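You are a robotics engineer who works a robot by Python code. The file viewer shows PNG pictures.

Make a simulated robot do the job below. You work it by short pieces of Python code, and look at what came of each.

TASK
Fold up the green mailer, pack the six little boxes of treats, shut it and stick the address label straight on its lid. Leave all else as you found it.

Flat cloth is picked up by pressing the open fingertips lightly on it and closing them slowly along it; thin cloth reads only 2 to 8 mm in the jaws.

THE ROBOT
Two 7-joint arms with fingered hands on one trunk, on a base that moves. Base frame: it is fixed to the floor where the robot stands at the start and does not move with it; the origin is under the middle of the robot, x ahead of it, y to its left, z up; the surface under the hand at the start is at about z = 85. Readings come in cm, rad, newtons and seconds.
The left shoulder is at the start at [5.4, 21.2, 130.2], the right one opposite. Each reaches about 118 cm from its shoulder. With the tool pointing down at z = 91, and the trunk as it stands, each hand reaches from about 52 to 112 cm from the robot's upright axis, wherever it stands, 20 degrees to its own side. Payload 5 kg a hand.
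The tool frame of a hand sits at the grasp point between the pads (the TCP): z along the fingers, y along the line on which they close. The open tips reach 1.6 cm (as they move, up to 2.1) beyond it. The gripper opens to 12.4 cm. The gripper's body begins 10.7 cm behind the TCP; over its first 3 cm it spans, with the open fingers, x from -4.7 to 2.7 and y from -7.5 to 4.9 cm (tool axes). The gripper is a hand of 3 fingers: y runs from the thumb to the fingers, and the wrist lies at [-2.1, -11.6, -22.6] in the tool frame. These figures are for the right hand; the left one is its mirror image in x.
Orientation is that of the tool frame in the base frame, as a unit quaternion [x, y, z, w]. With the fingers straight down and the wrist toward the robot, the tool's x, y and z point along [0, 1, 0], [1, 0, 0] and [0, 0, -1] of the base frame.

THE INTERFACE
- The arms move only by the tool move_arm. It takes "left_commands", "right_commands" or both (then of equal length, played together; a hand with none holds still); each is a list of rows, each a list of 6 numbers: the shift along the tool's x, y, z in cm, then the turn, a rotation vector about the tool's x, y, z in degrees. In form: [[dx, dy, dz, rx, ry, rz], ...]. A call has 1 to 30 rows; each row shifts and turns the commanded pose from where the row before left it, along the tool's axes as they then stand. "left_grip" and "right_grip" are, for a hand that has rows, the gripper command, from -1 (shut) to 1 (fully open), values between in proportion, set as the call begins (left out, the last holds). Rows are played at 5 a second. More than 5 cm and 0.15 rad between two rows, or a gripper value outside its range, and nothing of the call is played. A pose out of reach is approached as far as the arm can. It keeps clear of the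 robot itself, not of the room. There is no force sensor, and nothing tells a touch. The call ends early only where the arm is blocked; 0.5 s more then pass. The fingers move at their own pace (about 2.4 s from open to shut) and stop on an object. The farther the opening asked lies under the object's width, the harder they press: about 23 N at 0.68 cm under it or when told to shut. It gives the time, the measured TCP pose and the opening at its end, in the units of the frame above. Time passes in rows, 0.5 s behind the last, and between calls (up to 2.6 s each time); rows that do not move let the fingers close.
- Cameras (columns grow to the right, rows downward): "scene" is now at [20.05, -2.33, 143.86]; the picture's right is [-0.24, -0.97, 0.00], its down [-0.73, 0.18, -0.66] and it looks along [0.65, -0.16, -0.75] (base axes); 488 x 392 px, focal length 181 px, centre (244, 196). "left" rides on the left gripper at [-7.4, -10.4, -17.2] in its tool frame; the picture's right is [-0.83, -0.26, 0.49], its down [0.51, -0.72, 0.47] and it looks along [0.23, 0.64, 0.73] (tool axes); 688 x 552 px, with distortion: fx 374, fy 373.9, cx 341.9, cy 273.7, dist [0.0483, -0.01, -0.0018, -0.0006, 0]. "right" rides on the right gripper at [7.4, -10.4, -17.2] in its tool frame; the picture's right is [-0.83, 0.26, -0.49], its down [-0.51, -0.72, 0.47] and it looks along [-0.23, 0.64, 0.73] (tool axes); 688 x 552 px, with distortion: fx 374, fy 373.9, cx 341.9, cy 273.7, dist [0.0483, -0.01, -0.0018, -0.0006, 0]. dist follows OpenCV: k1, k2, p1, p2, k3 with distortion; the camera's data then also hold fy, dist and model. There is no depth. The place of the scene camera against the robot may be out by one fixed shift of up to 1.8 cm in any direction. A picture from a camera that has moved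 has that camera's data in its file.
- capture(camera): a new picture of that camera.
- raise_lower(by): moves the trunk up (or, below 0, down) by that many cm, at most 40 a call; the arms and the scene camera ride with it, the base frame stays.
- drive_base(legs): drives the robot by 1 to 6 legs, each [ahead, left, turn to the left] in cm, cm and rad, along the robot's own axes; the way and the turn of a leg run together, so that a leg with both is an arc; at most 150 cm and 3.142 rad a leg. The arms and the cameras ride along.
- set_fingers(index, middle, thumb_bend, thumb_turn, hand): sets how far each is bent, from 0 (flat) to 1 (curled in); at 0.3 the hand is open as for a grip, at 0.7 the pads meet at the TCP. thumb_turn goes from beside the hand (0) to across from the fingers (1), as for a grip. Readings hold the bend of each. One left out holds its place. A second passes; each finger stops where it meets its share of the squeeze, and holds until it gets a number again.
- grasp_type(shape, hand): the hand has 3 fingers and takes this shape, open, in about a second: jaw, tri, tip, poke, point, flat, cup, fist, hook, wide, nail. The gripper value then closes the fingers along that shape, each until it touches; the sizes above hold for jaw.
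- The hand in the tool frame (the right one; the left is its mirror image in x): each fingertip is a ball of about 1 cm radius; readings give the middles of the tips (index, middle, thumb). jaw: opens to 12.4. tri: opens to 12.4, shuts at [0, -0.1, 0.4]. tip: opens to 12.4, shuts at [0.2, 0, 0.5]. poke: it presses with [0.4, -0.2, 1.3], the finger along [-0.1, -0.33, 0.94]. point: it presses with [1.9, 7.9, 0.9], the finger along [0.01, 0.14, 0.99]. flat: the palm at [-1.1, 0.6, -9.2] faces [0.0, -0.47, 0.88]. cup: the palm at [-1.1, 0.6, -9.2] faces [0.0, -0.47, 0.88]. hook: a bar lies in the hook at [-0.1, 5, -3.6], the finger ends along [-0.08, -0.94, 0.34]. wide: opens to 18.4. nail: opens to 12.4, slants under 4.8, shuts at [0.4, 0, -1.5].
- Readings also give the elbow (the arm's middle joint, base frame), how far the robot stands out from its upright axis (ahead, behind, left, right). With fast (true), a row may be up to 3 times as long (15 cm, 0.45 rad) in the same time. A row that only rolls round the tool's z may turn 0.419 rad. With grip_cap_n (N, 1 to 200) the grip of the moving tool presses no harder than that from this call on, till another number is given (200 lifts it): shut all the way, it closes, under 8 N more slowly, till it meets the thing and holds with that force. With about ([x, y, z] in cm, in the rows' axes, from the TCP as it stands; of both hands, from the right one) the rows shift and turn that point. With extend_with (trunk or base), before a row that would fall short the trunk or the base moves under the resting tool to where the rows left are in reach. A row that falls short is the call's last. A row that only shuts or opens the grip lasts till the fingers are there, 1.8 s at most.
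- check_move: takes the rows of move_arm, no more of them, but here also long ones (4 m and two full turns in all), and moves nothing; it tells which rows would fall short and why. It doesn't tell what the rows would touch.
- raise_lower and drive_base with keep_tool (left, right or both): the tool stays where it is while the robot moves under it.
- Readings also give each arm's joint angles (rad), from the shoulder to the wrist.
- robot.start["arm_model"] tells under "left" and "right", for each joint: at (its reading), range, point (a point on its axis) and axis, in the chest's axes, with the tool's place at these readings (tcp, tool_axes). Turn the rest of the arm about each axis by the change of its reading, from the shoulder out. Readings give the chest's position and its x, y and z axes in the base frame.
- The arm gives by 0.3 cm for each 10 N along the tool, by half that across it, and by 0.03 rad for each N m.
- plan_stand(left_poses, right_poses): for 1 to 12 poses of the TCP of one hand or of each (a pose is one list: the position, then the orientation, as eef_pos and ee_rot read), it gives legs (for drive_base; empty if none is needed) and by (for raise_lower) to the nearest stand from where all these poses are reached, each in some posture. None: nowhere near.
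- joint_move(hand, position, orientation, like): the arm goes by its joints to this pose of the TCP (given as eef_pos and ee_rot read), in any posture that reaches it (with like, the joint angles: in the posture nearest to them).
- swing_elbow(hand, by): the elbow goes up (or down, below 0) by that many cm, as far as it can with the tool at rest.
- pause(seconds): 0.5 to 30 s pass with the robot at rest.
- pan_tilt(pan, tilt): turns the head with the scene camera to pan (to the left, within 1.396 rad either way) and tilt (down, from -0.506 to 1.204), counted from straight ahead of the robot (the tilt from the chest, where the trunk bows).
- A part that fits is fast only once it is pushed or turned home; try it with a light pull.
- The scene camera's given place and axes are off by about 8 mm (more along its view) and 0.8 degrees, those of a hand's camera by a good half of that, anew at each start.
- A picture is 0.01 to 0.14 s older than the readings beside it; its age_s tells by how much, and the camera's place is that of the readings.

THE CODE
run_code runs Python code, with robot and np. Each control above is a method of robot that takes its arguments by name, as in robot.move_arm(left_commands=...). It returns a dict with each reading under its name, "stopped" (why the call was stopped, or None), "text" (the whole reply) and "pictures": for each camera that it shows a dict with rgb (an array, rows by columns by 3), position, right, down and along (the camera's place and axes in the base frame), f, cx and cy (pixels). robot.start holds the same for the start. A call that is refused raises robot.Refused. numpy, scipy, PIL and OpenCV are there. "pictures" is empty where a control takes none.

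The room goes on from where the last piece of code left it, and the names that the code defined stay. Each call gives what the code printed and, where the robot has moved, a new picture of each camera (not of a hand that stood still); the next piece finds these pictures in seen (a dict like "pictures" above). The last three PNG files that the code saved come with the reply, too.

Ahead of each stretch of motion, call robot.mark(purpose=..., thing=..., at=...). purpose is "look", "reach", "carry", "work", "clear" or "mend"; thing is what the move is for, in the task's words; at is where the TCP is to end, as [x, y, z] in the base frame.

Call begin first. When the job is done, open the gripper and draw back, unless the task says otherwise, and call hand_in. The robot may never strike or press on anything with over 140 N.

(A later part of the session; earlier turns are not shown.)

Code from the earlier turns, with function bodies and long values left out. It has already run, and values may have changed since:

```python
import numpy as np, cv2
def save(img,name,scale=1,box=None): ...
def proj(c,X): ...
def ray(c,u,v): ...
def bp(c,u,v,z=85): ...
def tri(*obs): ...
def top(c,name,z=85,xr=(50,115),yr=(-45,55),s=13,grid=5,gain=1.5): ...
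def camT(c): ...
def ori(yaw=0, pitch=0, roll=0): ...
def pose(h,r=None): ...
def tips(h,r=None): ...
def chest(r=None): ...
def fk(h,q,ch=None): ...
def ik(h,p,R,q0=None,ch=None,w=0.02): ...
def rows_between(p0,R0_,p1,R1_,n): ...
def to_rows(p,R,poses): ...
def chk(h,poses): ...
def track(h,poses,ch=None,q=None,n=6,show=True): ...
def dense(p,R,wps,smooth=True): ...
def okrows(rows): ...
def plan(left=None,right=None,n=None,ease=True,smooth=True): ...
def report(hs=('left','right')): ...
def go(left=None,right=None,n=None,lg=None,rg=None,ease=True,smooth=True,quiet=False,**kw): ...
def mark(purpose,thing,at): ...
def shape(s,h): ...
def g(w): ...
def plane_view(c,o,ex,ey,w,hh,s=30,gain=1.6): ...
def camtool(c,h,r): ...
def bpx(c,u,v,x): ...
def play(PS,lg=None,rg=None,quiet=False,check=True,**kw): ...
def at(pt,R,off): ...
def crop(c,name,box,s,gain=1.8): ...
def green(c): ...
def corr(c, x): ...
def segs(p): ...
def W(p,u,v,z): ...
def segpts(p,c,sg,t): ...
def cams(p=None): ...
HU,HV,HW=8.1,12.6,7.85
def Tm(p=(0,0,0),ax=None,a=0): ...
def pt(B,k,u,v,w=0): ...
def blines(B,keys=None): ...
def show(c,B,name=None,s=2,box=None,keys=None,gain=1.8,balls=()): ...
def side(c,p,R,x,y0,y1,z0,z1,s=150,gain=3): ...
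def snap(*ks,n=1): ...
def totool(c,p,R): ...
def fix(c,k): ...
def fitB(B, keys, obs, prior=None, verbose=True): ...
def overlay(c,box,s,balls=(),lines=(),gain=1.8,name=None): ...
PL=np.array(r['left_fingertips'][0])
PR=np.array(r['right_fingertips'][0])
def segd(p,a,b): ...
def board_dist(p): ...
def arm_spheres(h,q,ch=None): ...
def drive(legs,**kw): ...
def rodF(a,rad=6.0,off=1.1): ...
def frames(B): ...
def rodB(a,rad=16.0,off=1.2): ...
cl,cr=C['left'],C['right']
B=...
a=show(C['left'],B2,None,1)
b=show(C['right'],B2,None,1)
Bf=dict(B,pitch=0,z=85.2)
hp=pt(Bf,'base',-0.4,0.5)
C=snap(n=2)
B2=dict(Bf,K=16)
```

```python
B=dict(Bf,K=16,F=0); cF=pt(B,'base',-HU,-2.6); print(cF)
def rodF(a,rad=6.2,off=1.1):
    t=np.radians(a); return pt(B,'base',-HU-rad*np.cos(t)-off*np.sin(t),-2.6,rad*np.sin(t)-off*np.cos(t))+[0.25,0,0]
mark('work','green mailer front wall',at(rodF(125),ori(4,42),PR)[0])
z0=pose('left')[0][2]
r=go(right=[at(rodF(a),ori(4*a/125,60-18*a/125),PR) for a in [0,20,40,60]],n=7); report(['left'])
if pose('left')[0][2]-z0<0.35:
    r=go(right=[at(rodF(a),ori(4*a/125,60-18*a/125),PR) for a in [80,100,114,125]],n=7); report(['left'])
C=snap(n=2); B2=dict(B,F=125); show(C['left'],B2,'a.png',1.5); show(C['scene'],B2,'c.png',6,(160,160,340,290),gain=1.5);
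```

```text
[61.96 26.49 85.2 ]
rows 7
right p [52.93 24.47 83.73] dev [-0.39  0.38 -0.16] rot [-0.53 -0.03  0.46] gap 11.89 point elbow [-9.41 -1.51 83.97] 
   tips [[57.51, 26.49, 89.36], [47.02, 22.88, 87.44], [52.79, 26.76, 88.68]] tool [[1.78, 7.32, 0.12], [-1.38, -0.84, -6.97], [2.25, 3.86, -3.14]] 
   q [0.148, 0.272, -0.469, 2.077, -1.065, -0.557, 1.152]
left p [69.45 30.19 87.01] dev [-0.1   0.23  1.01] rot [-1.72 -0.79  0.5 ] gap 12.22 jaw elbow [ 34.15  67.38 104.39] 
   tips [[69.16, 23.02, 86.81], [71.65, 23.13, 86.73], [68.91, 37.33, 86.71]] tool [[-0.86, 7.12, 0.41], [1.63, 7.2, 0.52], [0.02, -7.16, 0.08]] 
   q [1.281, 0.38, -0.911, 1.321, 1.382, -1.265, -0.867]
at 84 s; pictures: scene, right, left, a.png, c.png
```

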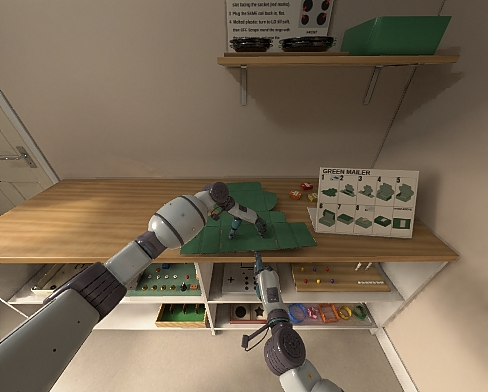

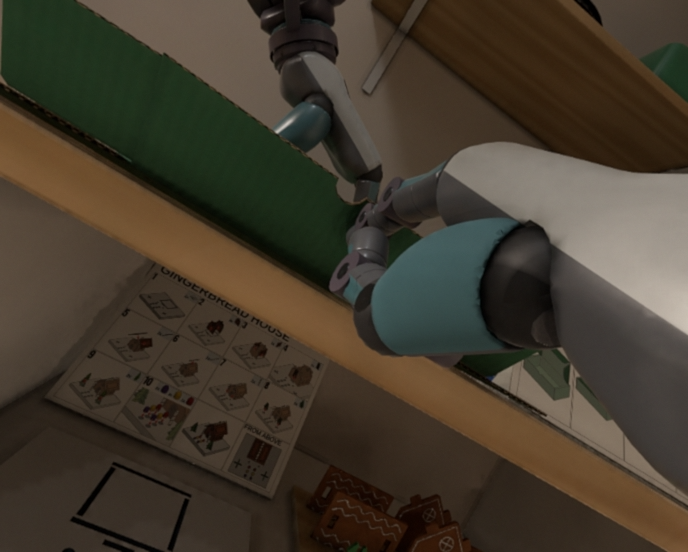

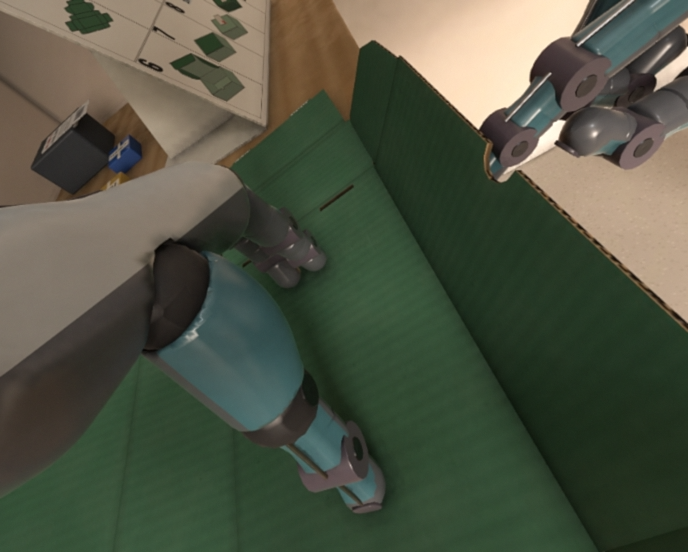

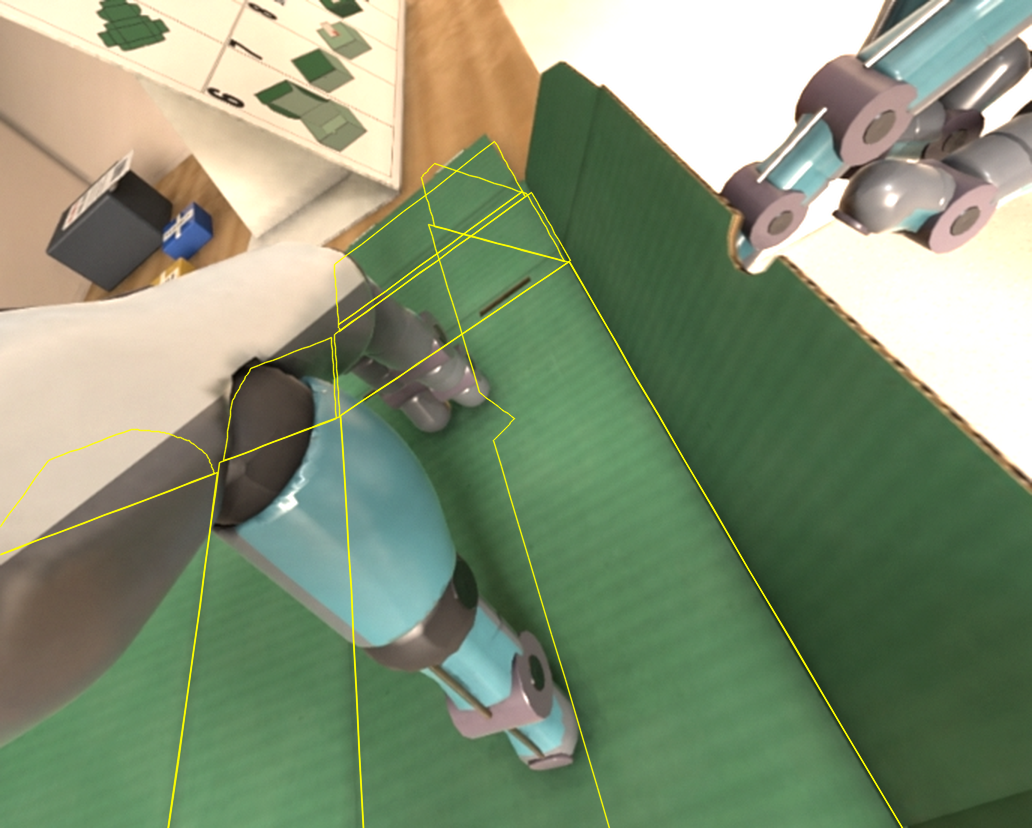

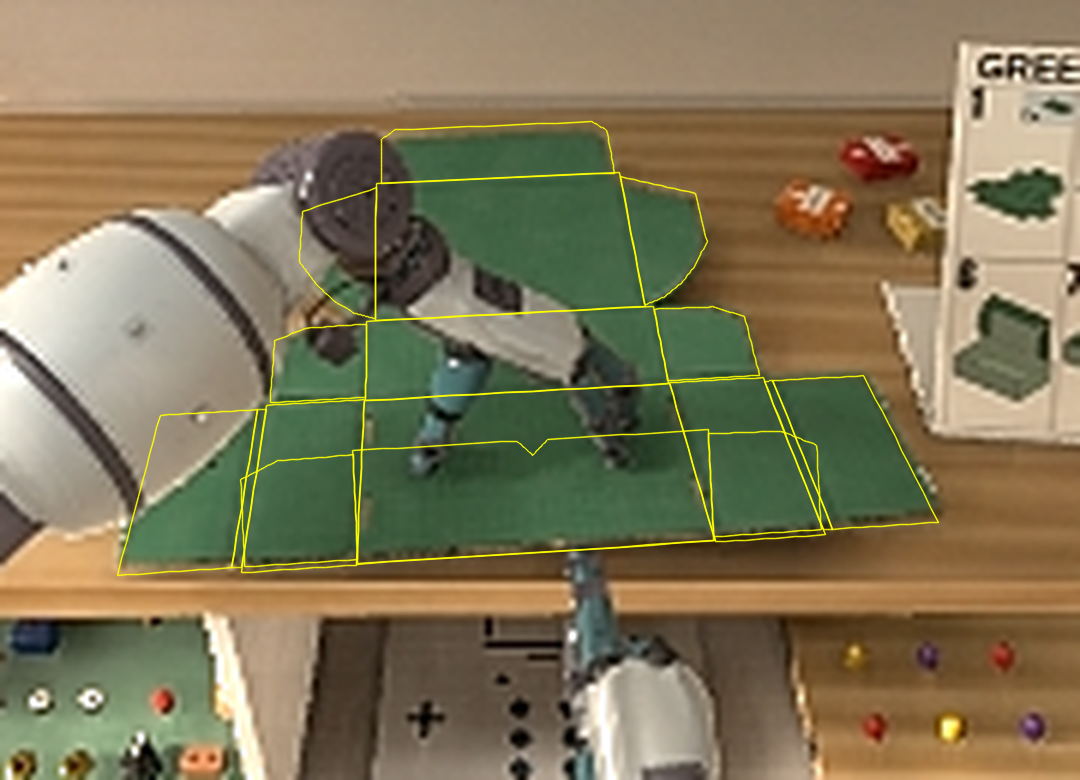

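```python
r=go(right=[at(rodF(a,rd),ori(4*a/125,60-18*a/125),PR) for a,rd in [(80,5.9),(100,5.6),(114,5.5),(127,5.5)]],n=8); report(['left'])
C=snap(n=2); B2=dict(B,F=125); show(C['left'],B2,'a.png',1.5,balls=tips('right')[:1]); show(C['scene'],B2,'c.png',6,(160,160,340,290),gain=1.5);
```

```text
rows 8
right p [58.62 24.82 85.34] dev [-0.29  0.49  0.31] rot [ 0.19 -0.99  0.76] gap 0.01 point elbow [ 0.59 -5.33 84.72] 
   tips [[64.38, 27.16, 90.94], [53.41, 22.98, 89.89], [59.14, 27.11, 90.27]] tool [[1.86, 8.16, -0.09], [-1.38, -0.84, -6.97], [2.25, 3.86, -3.14]] 
   q [0.363, 0.36, -0.539, 2.065, -0.616, -0.745, 0.904]
left p [69.51 30.09 86.66] dev [-0.05  0.12  0.66] rot [-1.51 -0.64  0.62] gap 11.46 jaw elbow [ 34.35  67.32 104.18] 
   tips [[69.23, 22.91, 86.44], [71.66, 22.95, 86.42], [68.89, 37.28, 86.34]] tool [[-0.86, 7.12, 0.41], [1.57, 7.28, 0.45], [-0.04, -7.23, 0.12]] 
   q [1.279, 0.38, -0.911, 1.319, 1.379, -1.264, -0.866]
at 87 s; pictures: scene, right, left, a.png, c.png
```

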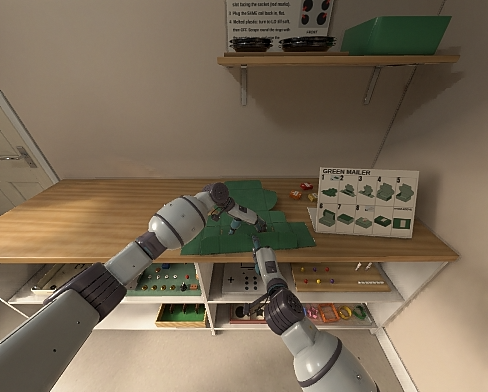

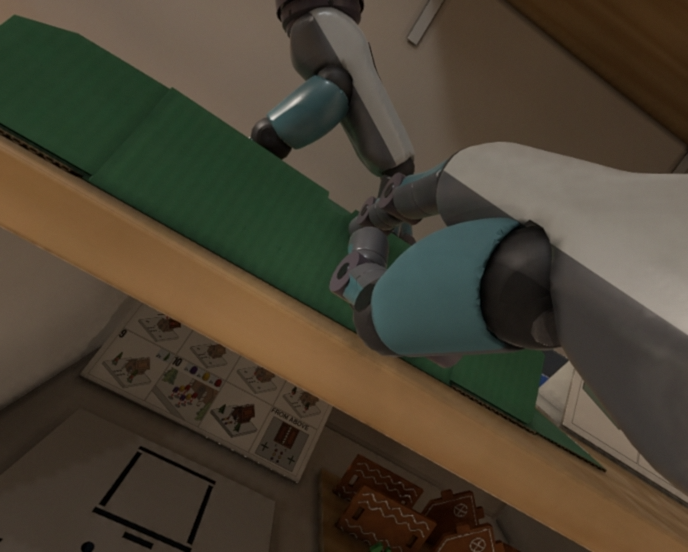

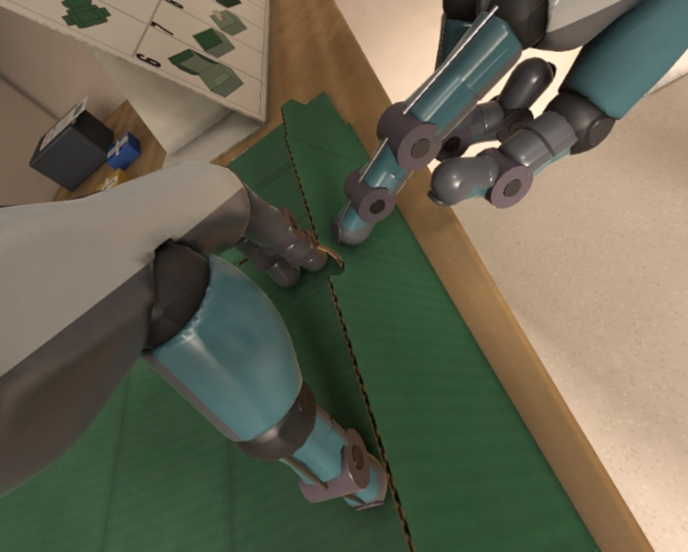

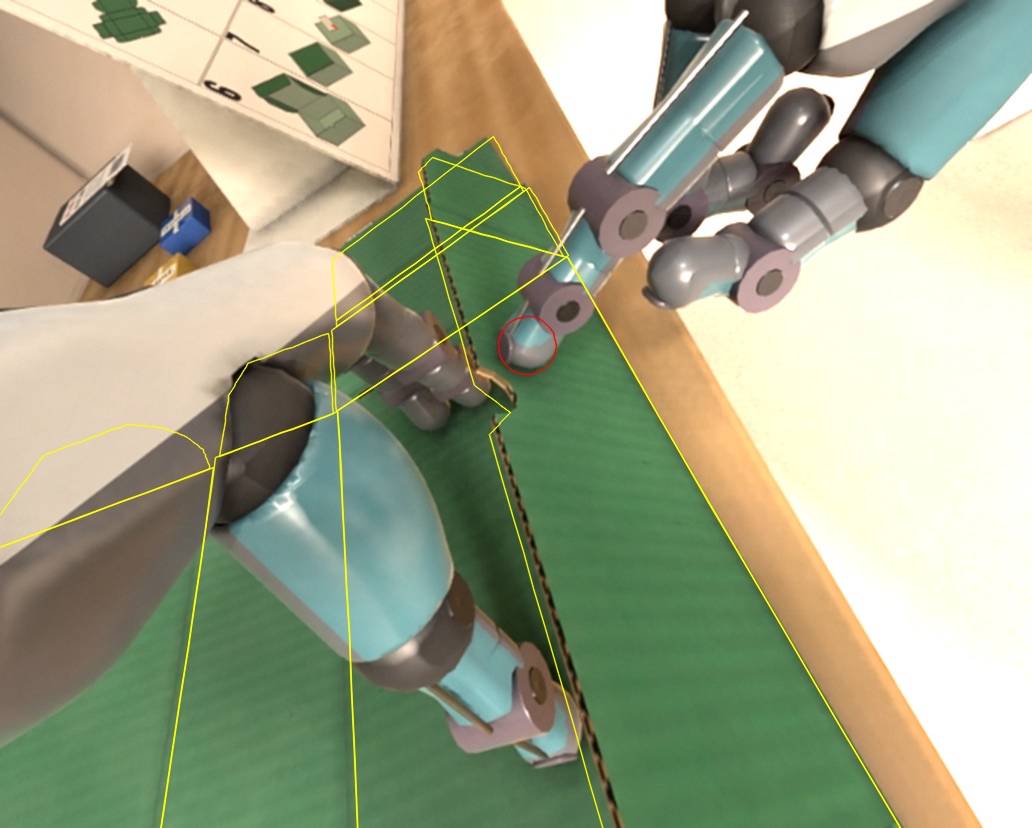

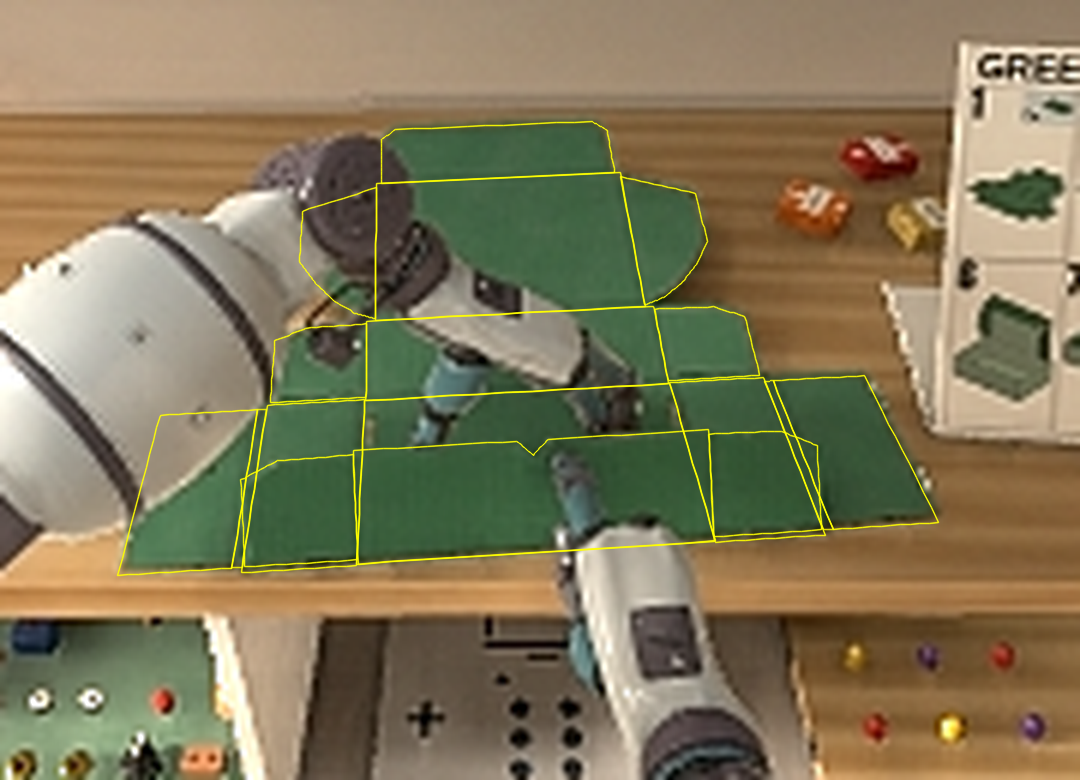

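```python
mark('clear','green mailer front wall',[49,20,86])
r=go(right=[at([60,26.3,91.2],ori(4,42),PR),at([54,23,91],ori(4,42),PR)],n=6)
C=snap(n=2); B2=dict(B,F=80); show(C['left'],B2,'a.png',1.5,balls=tips('right')[:1]); show(C['right'],B2,'b.png',1.5)
```

```text
rows 6
right p [48.3 21.  85.6] dev [ 0.    0.34 -0.15] rot [ 0.01 -0.24  0.53] gap 11.89 point elbow [ -9.52 -10.55  87.06] 
   tips [[53.88, 23.35, 90.92], [43.12, 19.2, 90.2], [48.87, 23.3, 90.52]] tool [[1.9, 7.83, -0.07], [-1.38, -0.84, -6.97], [2.25, 3.86, -3.14]] 
   q [0.131, 0.463, -0.494, 2.267, -0.698, -0.747, 0.963]
at 89 s; pictures: scene, right, left, a.png, b.png
```

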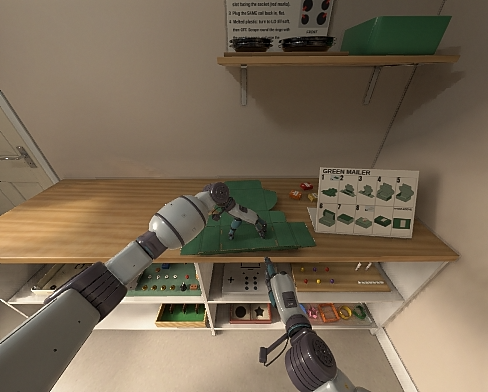

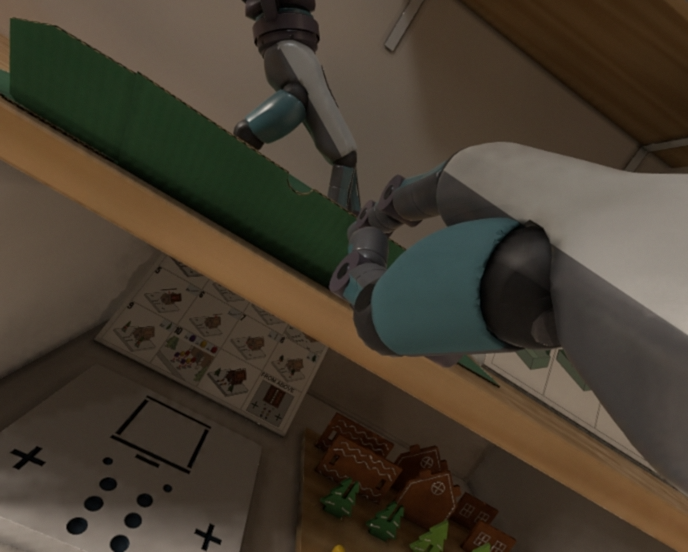

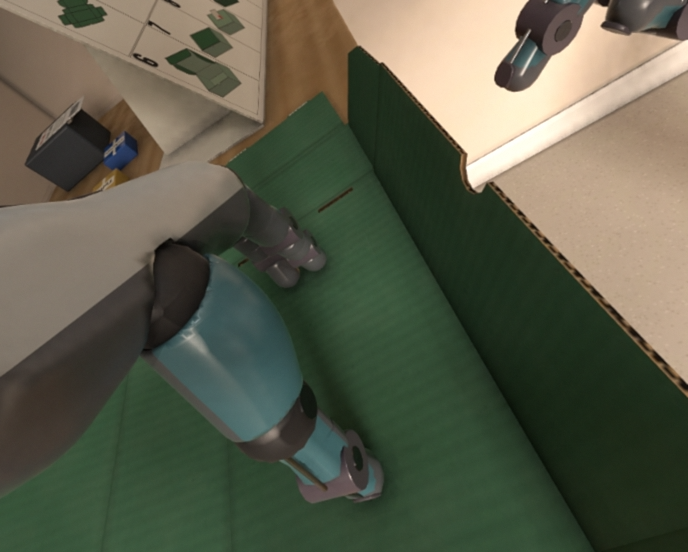

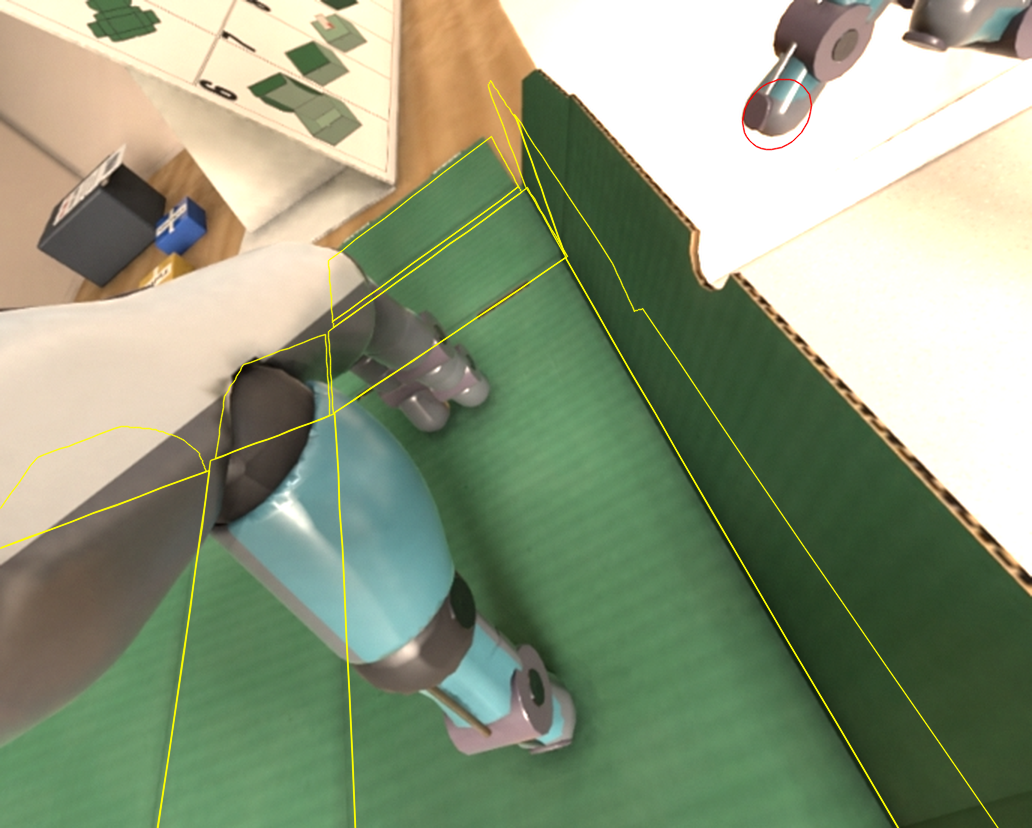

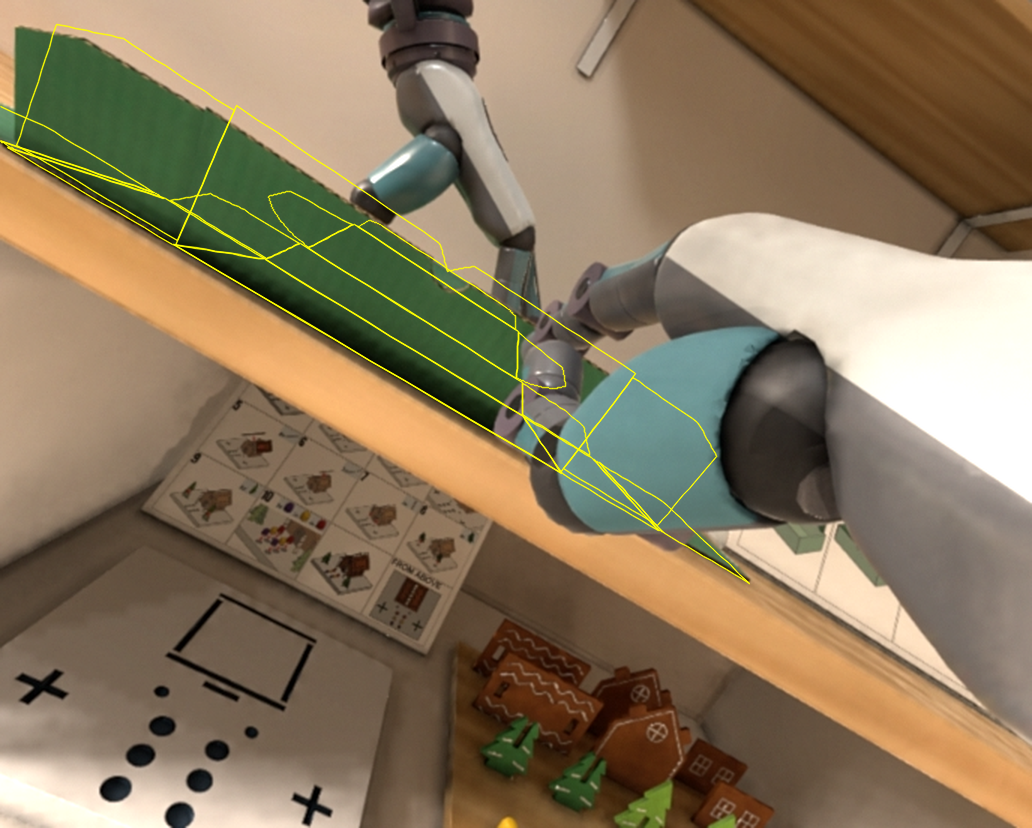

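```python
cl,cr=C['left'],C['right']
B=fitB(dict(B,F=60),['x','y','t','F'],[(cl,'F',-7.84,-12.5,381,63),(cl,'F',-7.84,-1.1,464,154),(cl,'F',-7.84,1.1,490,182),(cl,'base',-4.3,-12.1,335,200),(cl,'s2R',-7.75,-7.75,323,92),(cr,'F',-7.84,12.5,139,72),(cr,'eFL',-6.3,7.75,11,19),(cr,'F',-7.84,1.1,289,174)])
show(C['scene'],B,'c.png',6,(160,160,340,290),gain=1.5); crop(cl,'a.png',(560,250,688,410),8,1.5)
```

```text
{'x': 70.02, 'y': 29.55, 't': 4.85, 'F': 58.68} res [ 0.3  0.4  0.8  0.3  0.4 -0.3  0.1  2.3  0.1  0.1  1.1  1.7  2.2 -4.3  0.1 -1. ]
at 89 s; pictures: c.png, a.png
```

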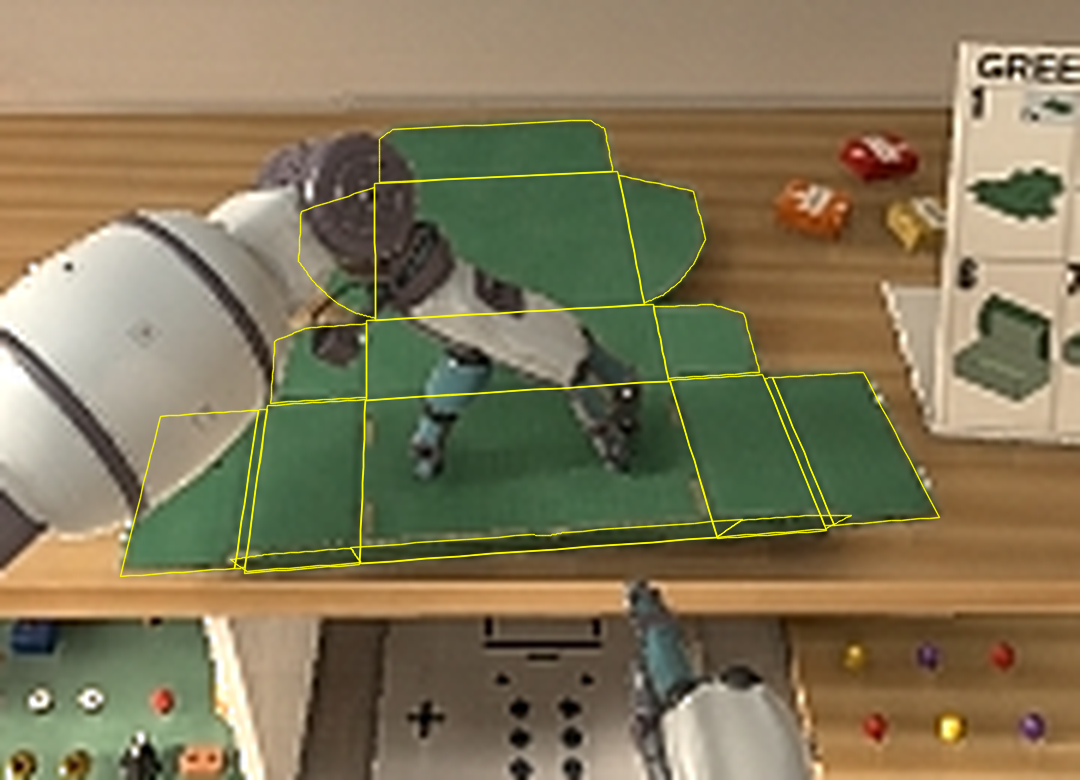

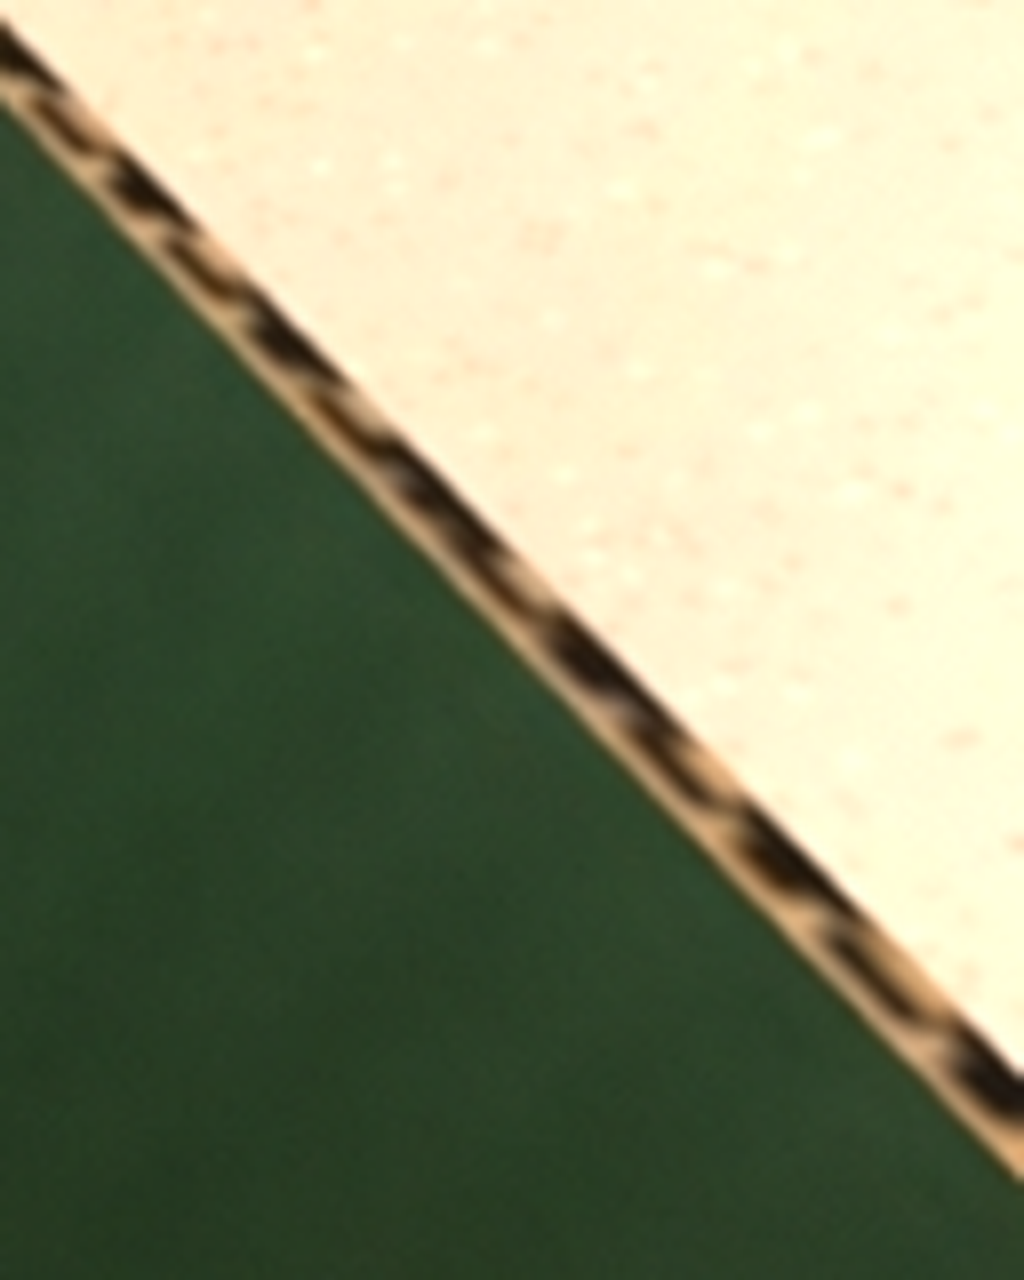

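```python
hp=pt(B,'base',3.0,0.5)
mark('work','green mailer front wall',[61,25,84.5])
r=go(left=[([69.8,30,87.7],ori(-86,0)),([hp[0]-0.3,hp[1]-0.15,87.7],ori(-85.5,0)),([hp[0]+0.15,hp[1]-0.15,86.05],ori(-85.5,0))],right=[at([56,26.2,90.2],ori(4,42),PR)],n=5)
def rodF(a,rad=6.2,off=1.1):
    t=np.radians(a); return pt(B,'base',-HU-rad*np.cos(t)-off*np.sin(t),-2.6,rad*np.sin(t)-off*np.cos(t))+[0.25,-0.3,0]
r=go(right=[at(rodF(a,rd),ori(4,p),PR) for a,rd,p in [(65,6.5,42),(90,6.2,40),(110,6.0,36),(130,5.8,30),(155,5.6,24)]],n=10); report(['left'])
C=snap('left'); show(C['left'],dict(B,F=155),'a.png',1.5,balls=tips('right')[:1]);
```

```text
rows 5
left p [73.07 30.44 86.68] dev [-0.05  0.28  0.63] rot [-1.06 -0.56  0.  ] gap 11.92 jaw elbow [ 35.86  65.21 105.77] 
   tips [[72.77, 23.27, 86.4], [75.13, 23.48, 86.39], [72.51, 37.73, 86.42]] tool [[-0.86, 7.12, 0.41], [1.51, 7.09, 0.44], [0.02, -7.32, 0.12]] 
   q [1.332, 0.328, -0.92, 1.175, 1.405, -1.271, -0.944]
right p [50.24 24.25 84.93] dev [-0.06  0.39 -0.02] rot [ 0.04 -0.21  0.47] gap 11.89 point elbow [-6.97 -7.02 85.5 ] 
   tips [[55.83, 26.59, 90.24], [45.06, 22.46, 89.53], [50.81, 26.55, 89.85]] tool [[1.9, 7.83, -0.07], [-1.38, -0.84, -6.97], [2.25, 3.86, -3.14]] 
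   q [0.188, 0.394, -0.541, 2.206, -0.724, -0.761, 0.944]
rows 10
right p [59.67 24.32 85.93] dev [-0.31  0.39  0.55] rot [ 0.12 -1.82  0.6 ] gap 0.0 point elbow [ 8.61 -7.03 86.72] 
   tips [[66.83, 26.82, 89.73], [56.0, 22.64, 91.84], [61.59, 26.73, 90.44]] tool [[1.92, 8.26, -0.22], [-1.38, -0.84, -6.97], [2.25, 3.86, -3.14]] 
   q [0.543, 0.403, -0.578, 2.086, -0.208, -1.1, 0.712]
left p [73.08 30.4  86.71] dev [-0.03  0.24  0.66] rot [-1.15 -0.69  0.36] gap 11.28 jaw elbow [ 36.03  65.09 105.72] 
   tips [[72.83, 23.23, 86.44], [75.26, 23.3, 86.47], [72.38, 37.18, 86.37]] tool [[-0.86, 7.12, 0.41], [1.57, 7.25, 0.41], [-0.13, -6.82, 0.2]] 
   q [1.332, 0.33, -0.92, 1.18, 1.4, -1.265, -0.934]
at 93 s; pictures: scene, right, left, a.png
```

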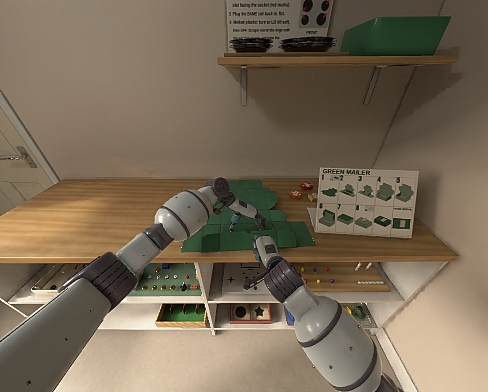

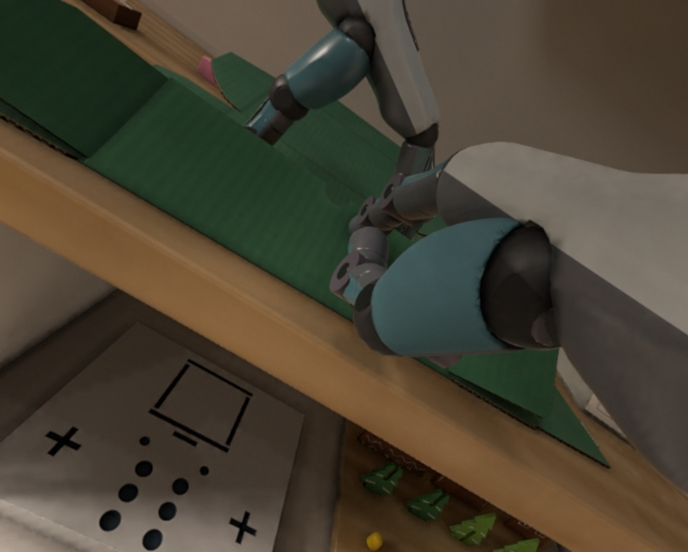

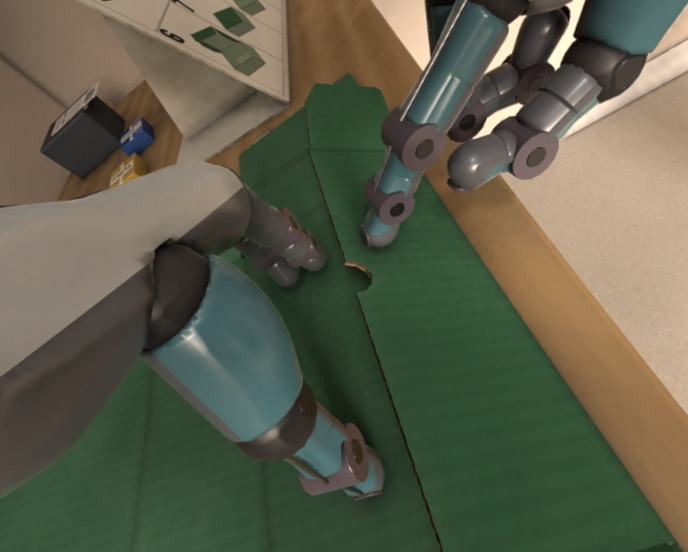

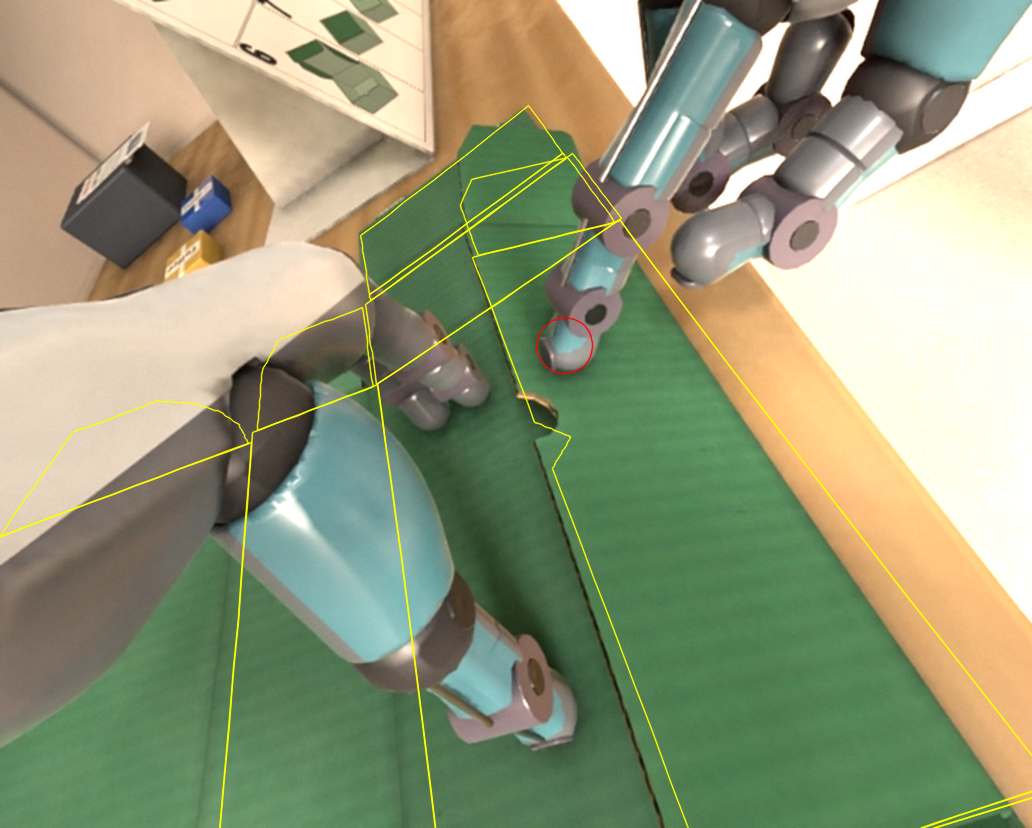

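```python
cl=C['left']
B=fitB(dict(B,F=143),['x','y','F','eFR'],[(cl,'F',-7.84,-12.5,308,149),(cl,'F',-7.84,-1.1,345,263),(cl,'F',-7.84,1.1,357,294),(cl,'s2R',-7.75,-7.75,348,73),(cl,'s2R',7.75,-7.75,239,158),(cl,'F',0,12.5,668,543),(cl,'eFR',-6.3,-7.75,315,84)])
print(pt(B,'base',-HU,-2.6),np.linalg.inv(frames(B)['F'])@np.r_[tips('right')[0],1])
r=go(right=[at([67.9,26.5,87.2],ori(4,20),PR),at([68.0,26.5,85.6],ori(4,16),PR)],n=5); report(['left'])
C=snap('left','right'); show(C['left'],dict(B,F=170),'a.png',1.5,balls=tips('right')[:1]);
```

```text
{'x': 70.97, 'y': 29.89, 'F': 136.75, 'eFR': -12.86} res [-4.2  0.5  0.1 -1.2  0.   0.1 -3.   4.1 -5.4  4.8  9.2 -1.4 -7.3 -0.4]
[63.12 26.62 85.2 ] [-5.8  -2.71 -0.75  1.  ]
rows 5
right p [60.3  24.58 85.3 ] dev [-0.3   0.55  1.86] rot [ 1.02 -5.94  0.94] gap 0.0 point elbow [10.13 -6.61 87.14] 
   tips [[67.81, 27.04, 88.67], [57.05, 22.86, 91.43], [62.5, 26.99, 89.68]] tool [[1.83, 8.39, -0.23], [-1.38, -0.84, -6.97], [2.25, 3.86, -3.14]] 
   q [0.581, 0.394, -0.572, 2.053, -0.122, -1.145, 0.679]
left p [72.79 30.45 86.74] dev [-0.32  0.3   0.69] rot [-1.13 -0.8   0.36] gap 11.13 jaw elbow [ 36.03  65.09 105.72] 
   tips [[72.54, 23.28, 86.47], [75.01, 23.59, 86.39], [72.19, 37.11, 86.25]] tool [[-0.86, 7.12, 0.41], [1.63, 7.02, 0.52], [-0.04, -6.69, 0.35]] 
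   q [1.33, 0.33, -0.92, 1.178, 1.398, -1.265, -0.934]
at 97 s; pictures: scene, right, a.png
```

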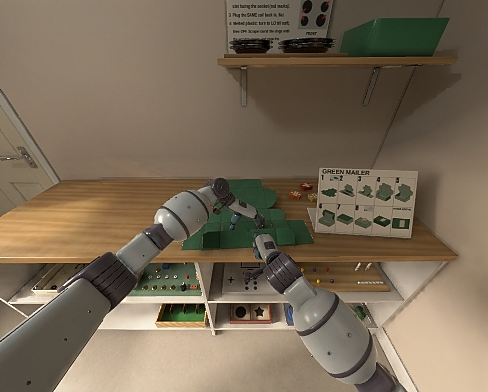

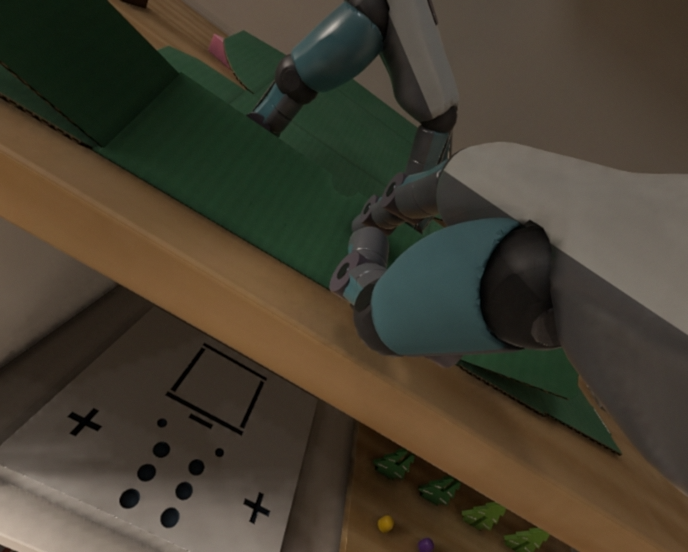

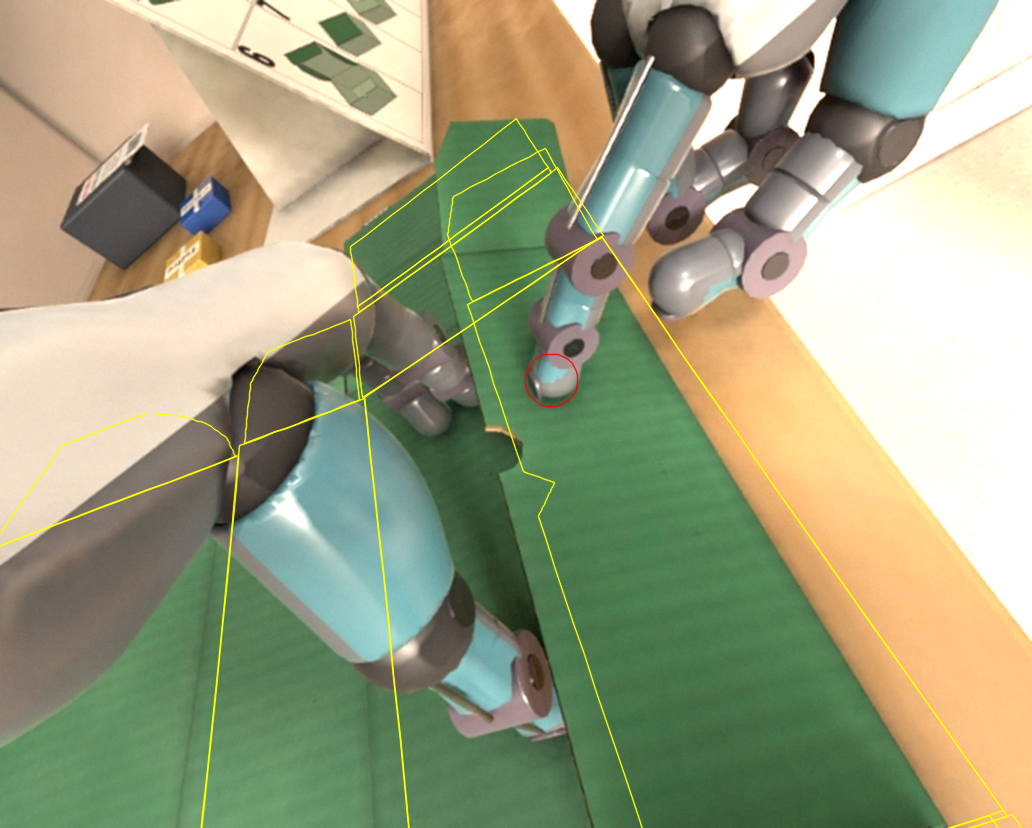

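```python
mark('clear','green mailer front wall',[50,20,87])
r=go(right=[at([67,26.5,90],ori(4,22),PR),at([62.5,26,92],ori(4,34),PR),at([56,22,91.5],ori(4,40),PR)],n=8)
C=snap(n=2); B2=dict(B,F=70,eFR=0,x=72); show(C['left'],B2,'a.png',1.5); show(C['right'],B2,'b.png',1.5); show(C['scene'],B2,'c.png',6,(160,160,340,290),gain=1.5);
```

```text
rows 8
right p [50.11 19.88 86.27] dev [-0.01  0.24 -0.19] rot [-0.28 -0.36  0.77] gap 11.88 point elbow [ -6.61 -12.08  87.47] 
   tips [[55.73, 22.31, 91.25], [45.09, 18.11, 91.05], [50.83, 22.23, 91.15]] tool [[1.92, 7.65, -0.05], [-1.38, -0.84, -6.97], [2.25, 3.86, -3.14]] 
   q [0.195, 0.506, -0.499, 2.265, -0.593, -0.803, 0.93]
at 100 s; pictures: scene, right, left, a.png, b.png, c.png
```

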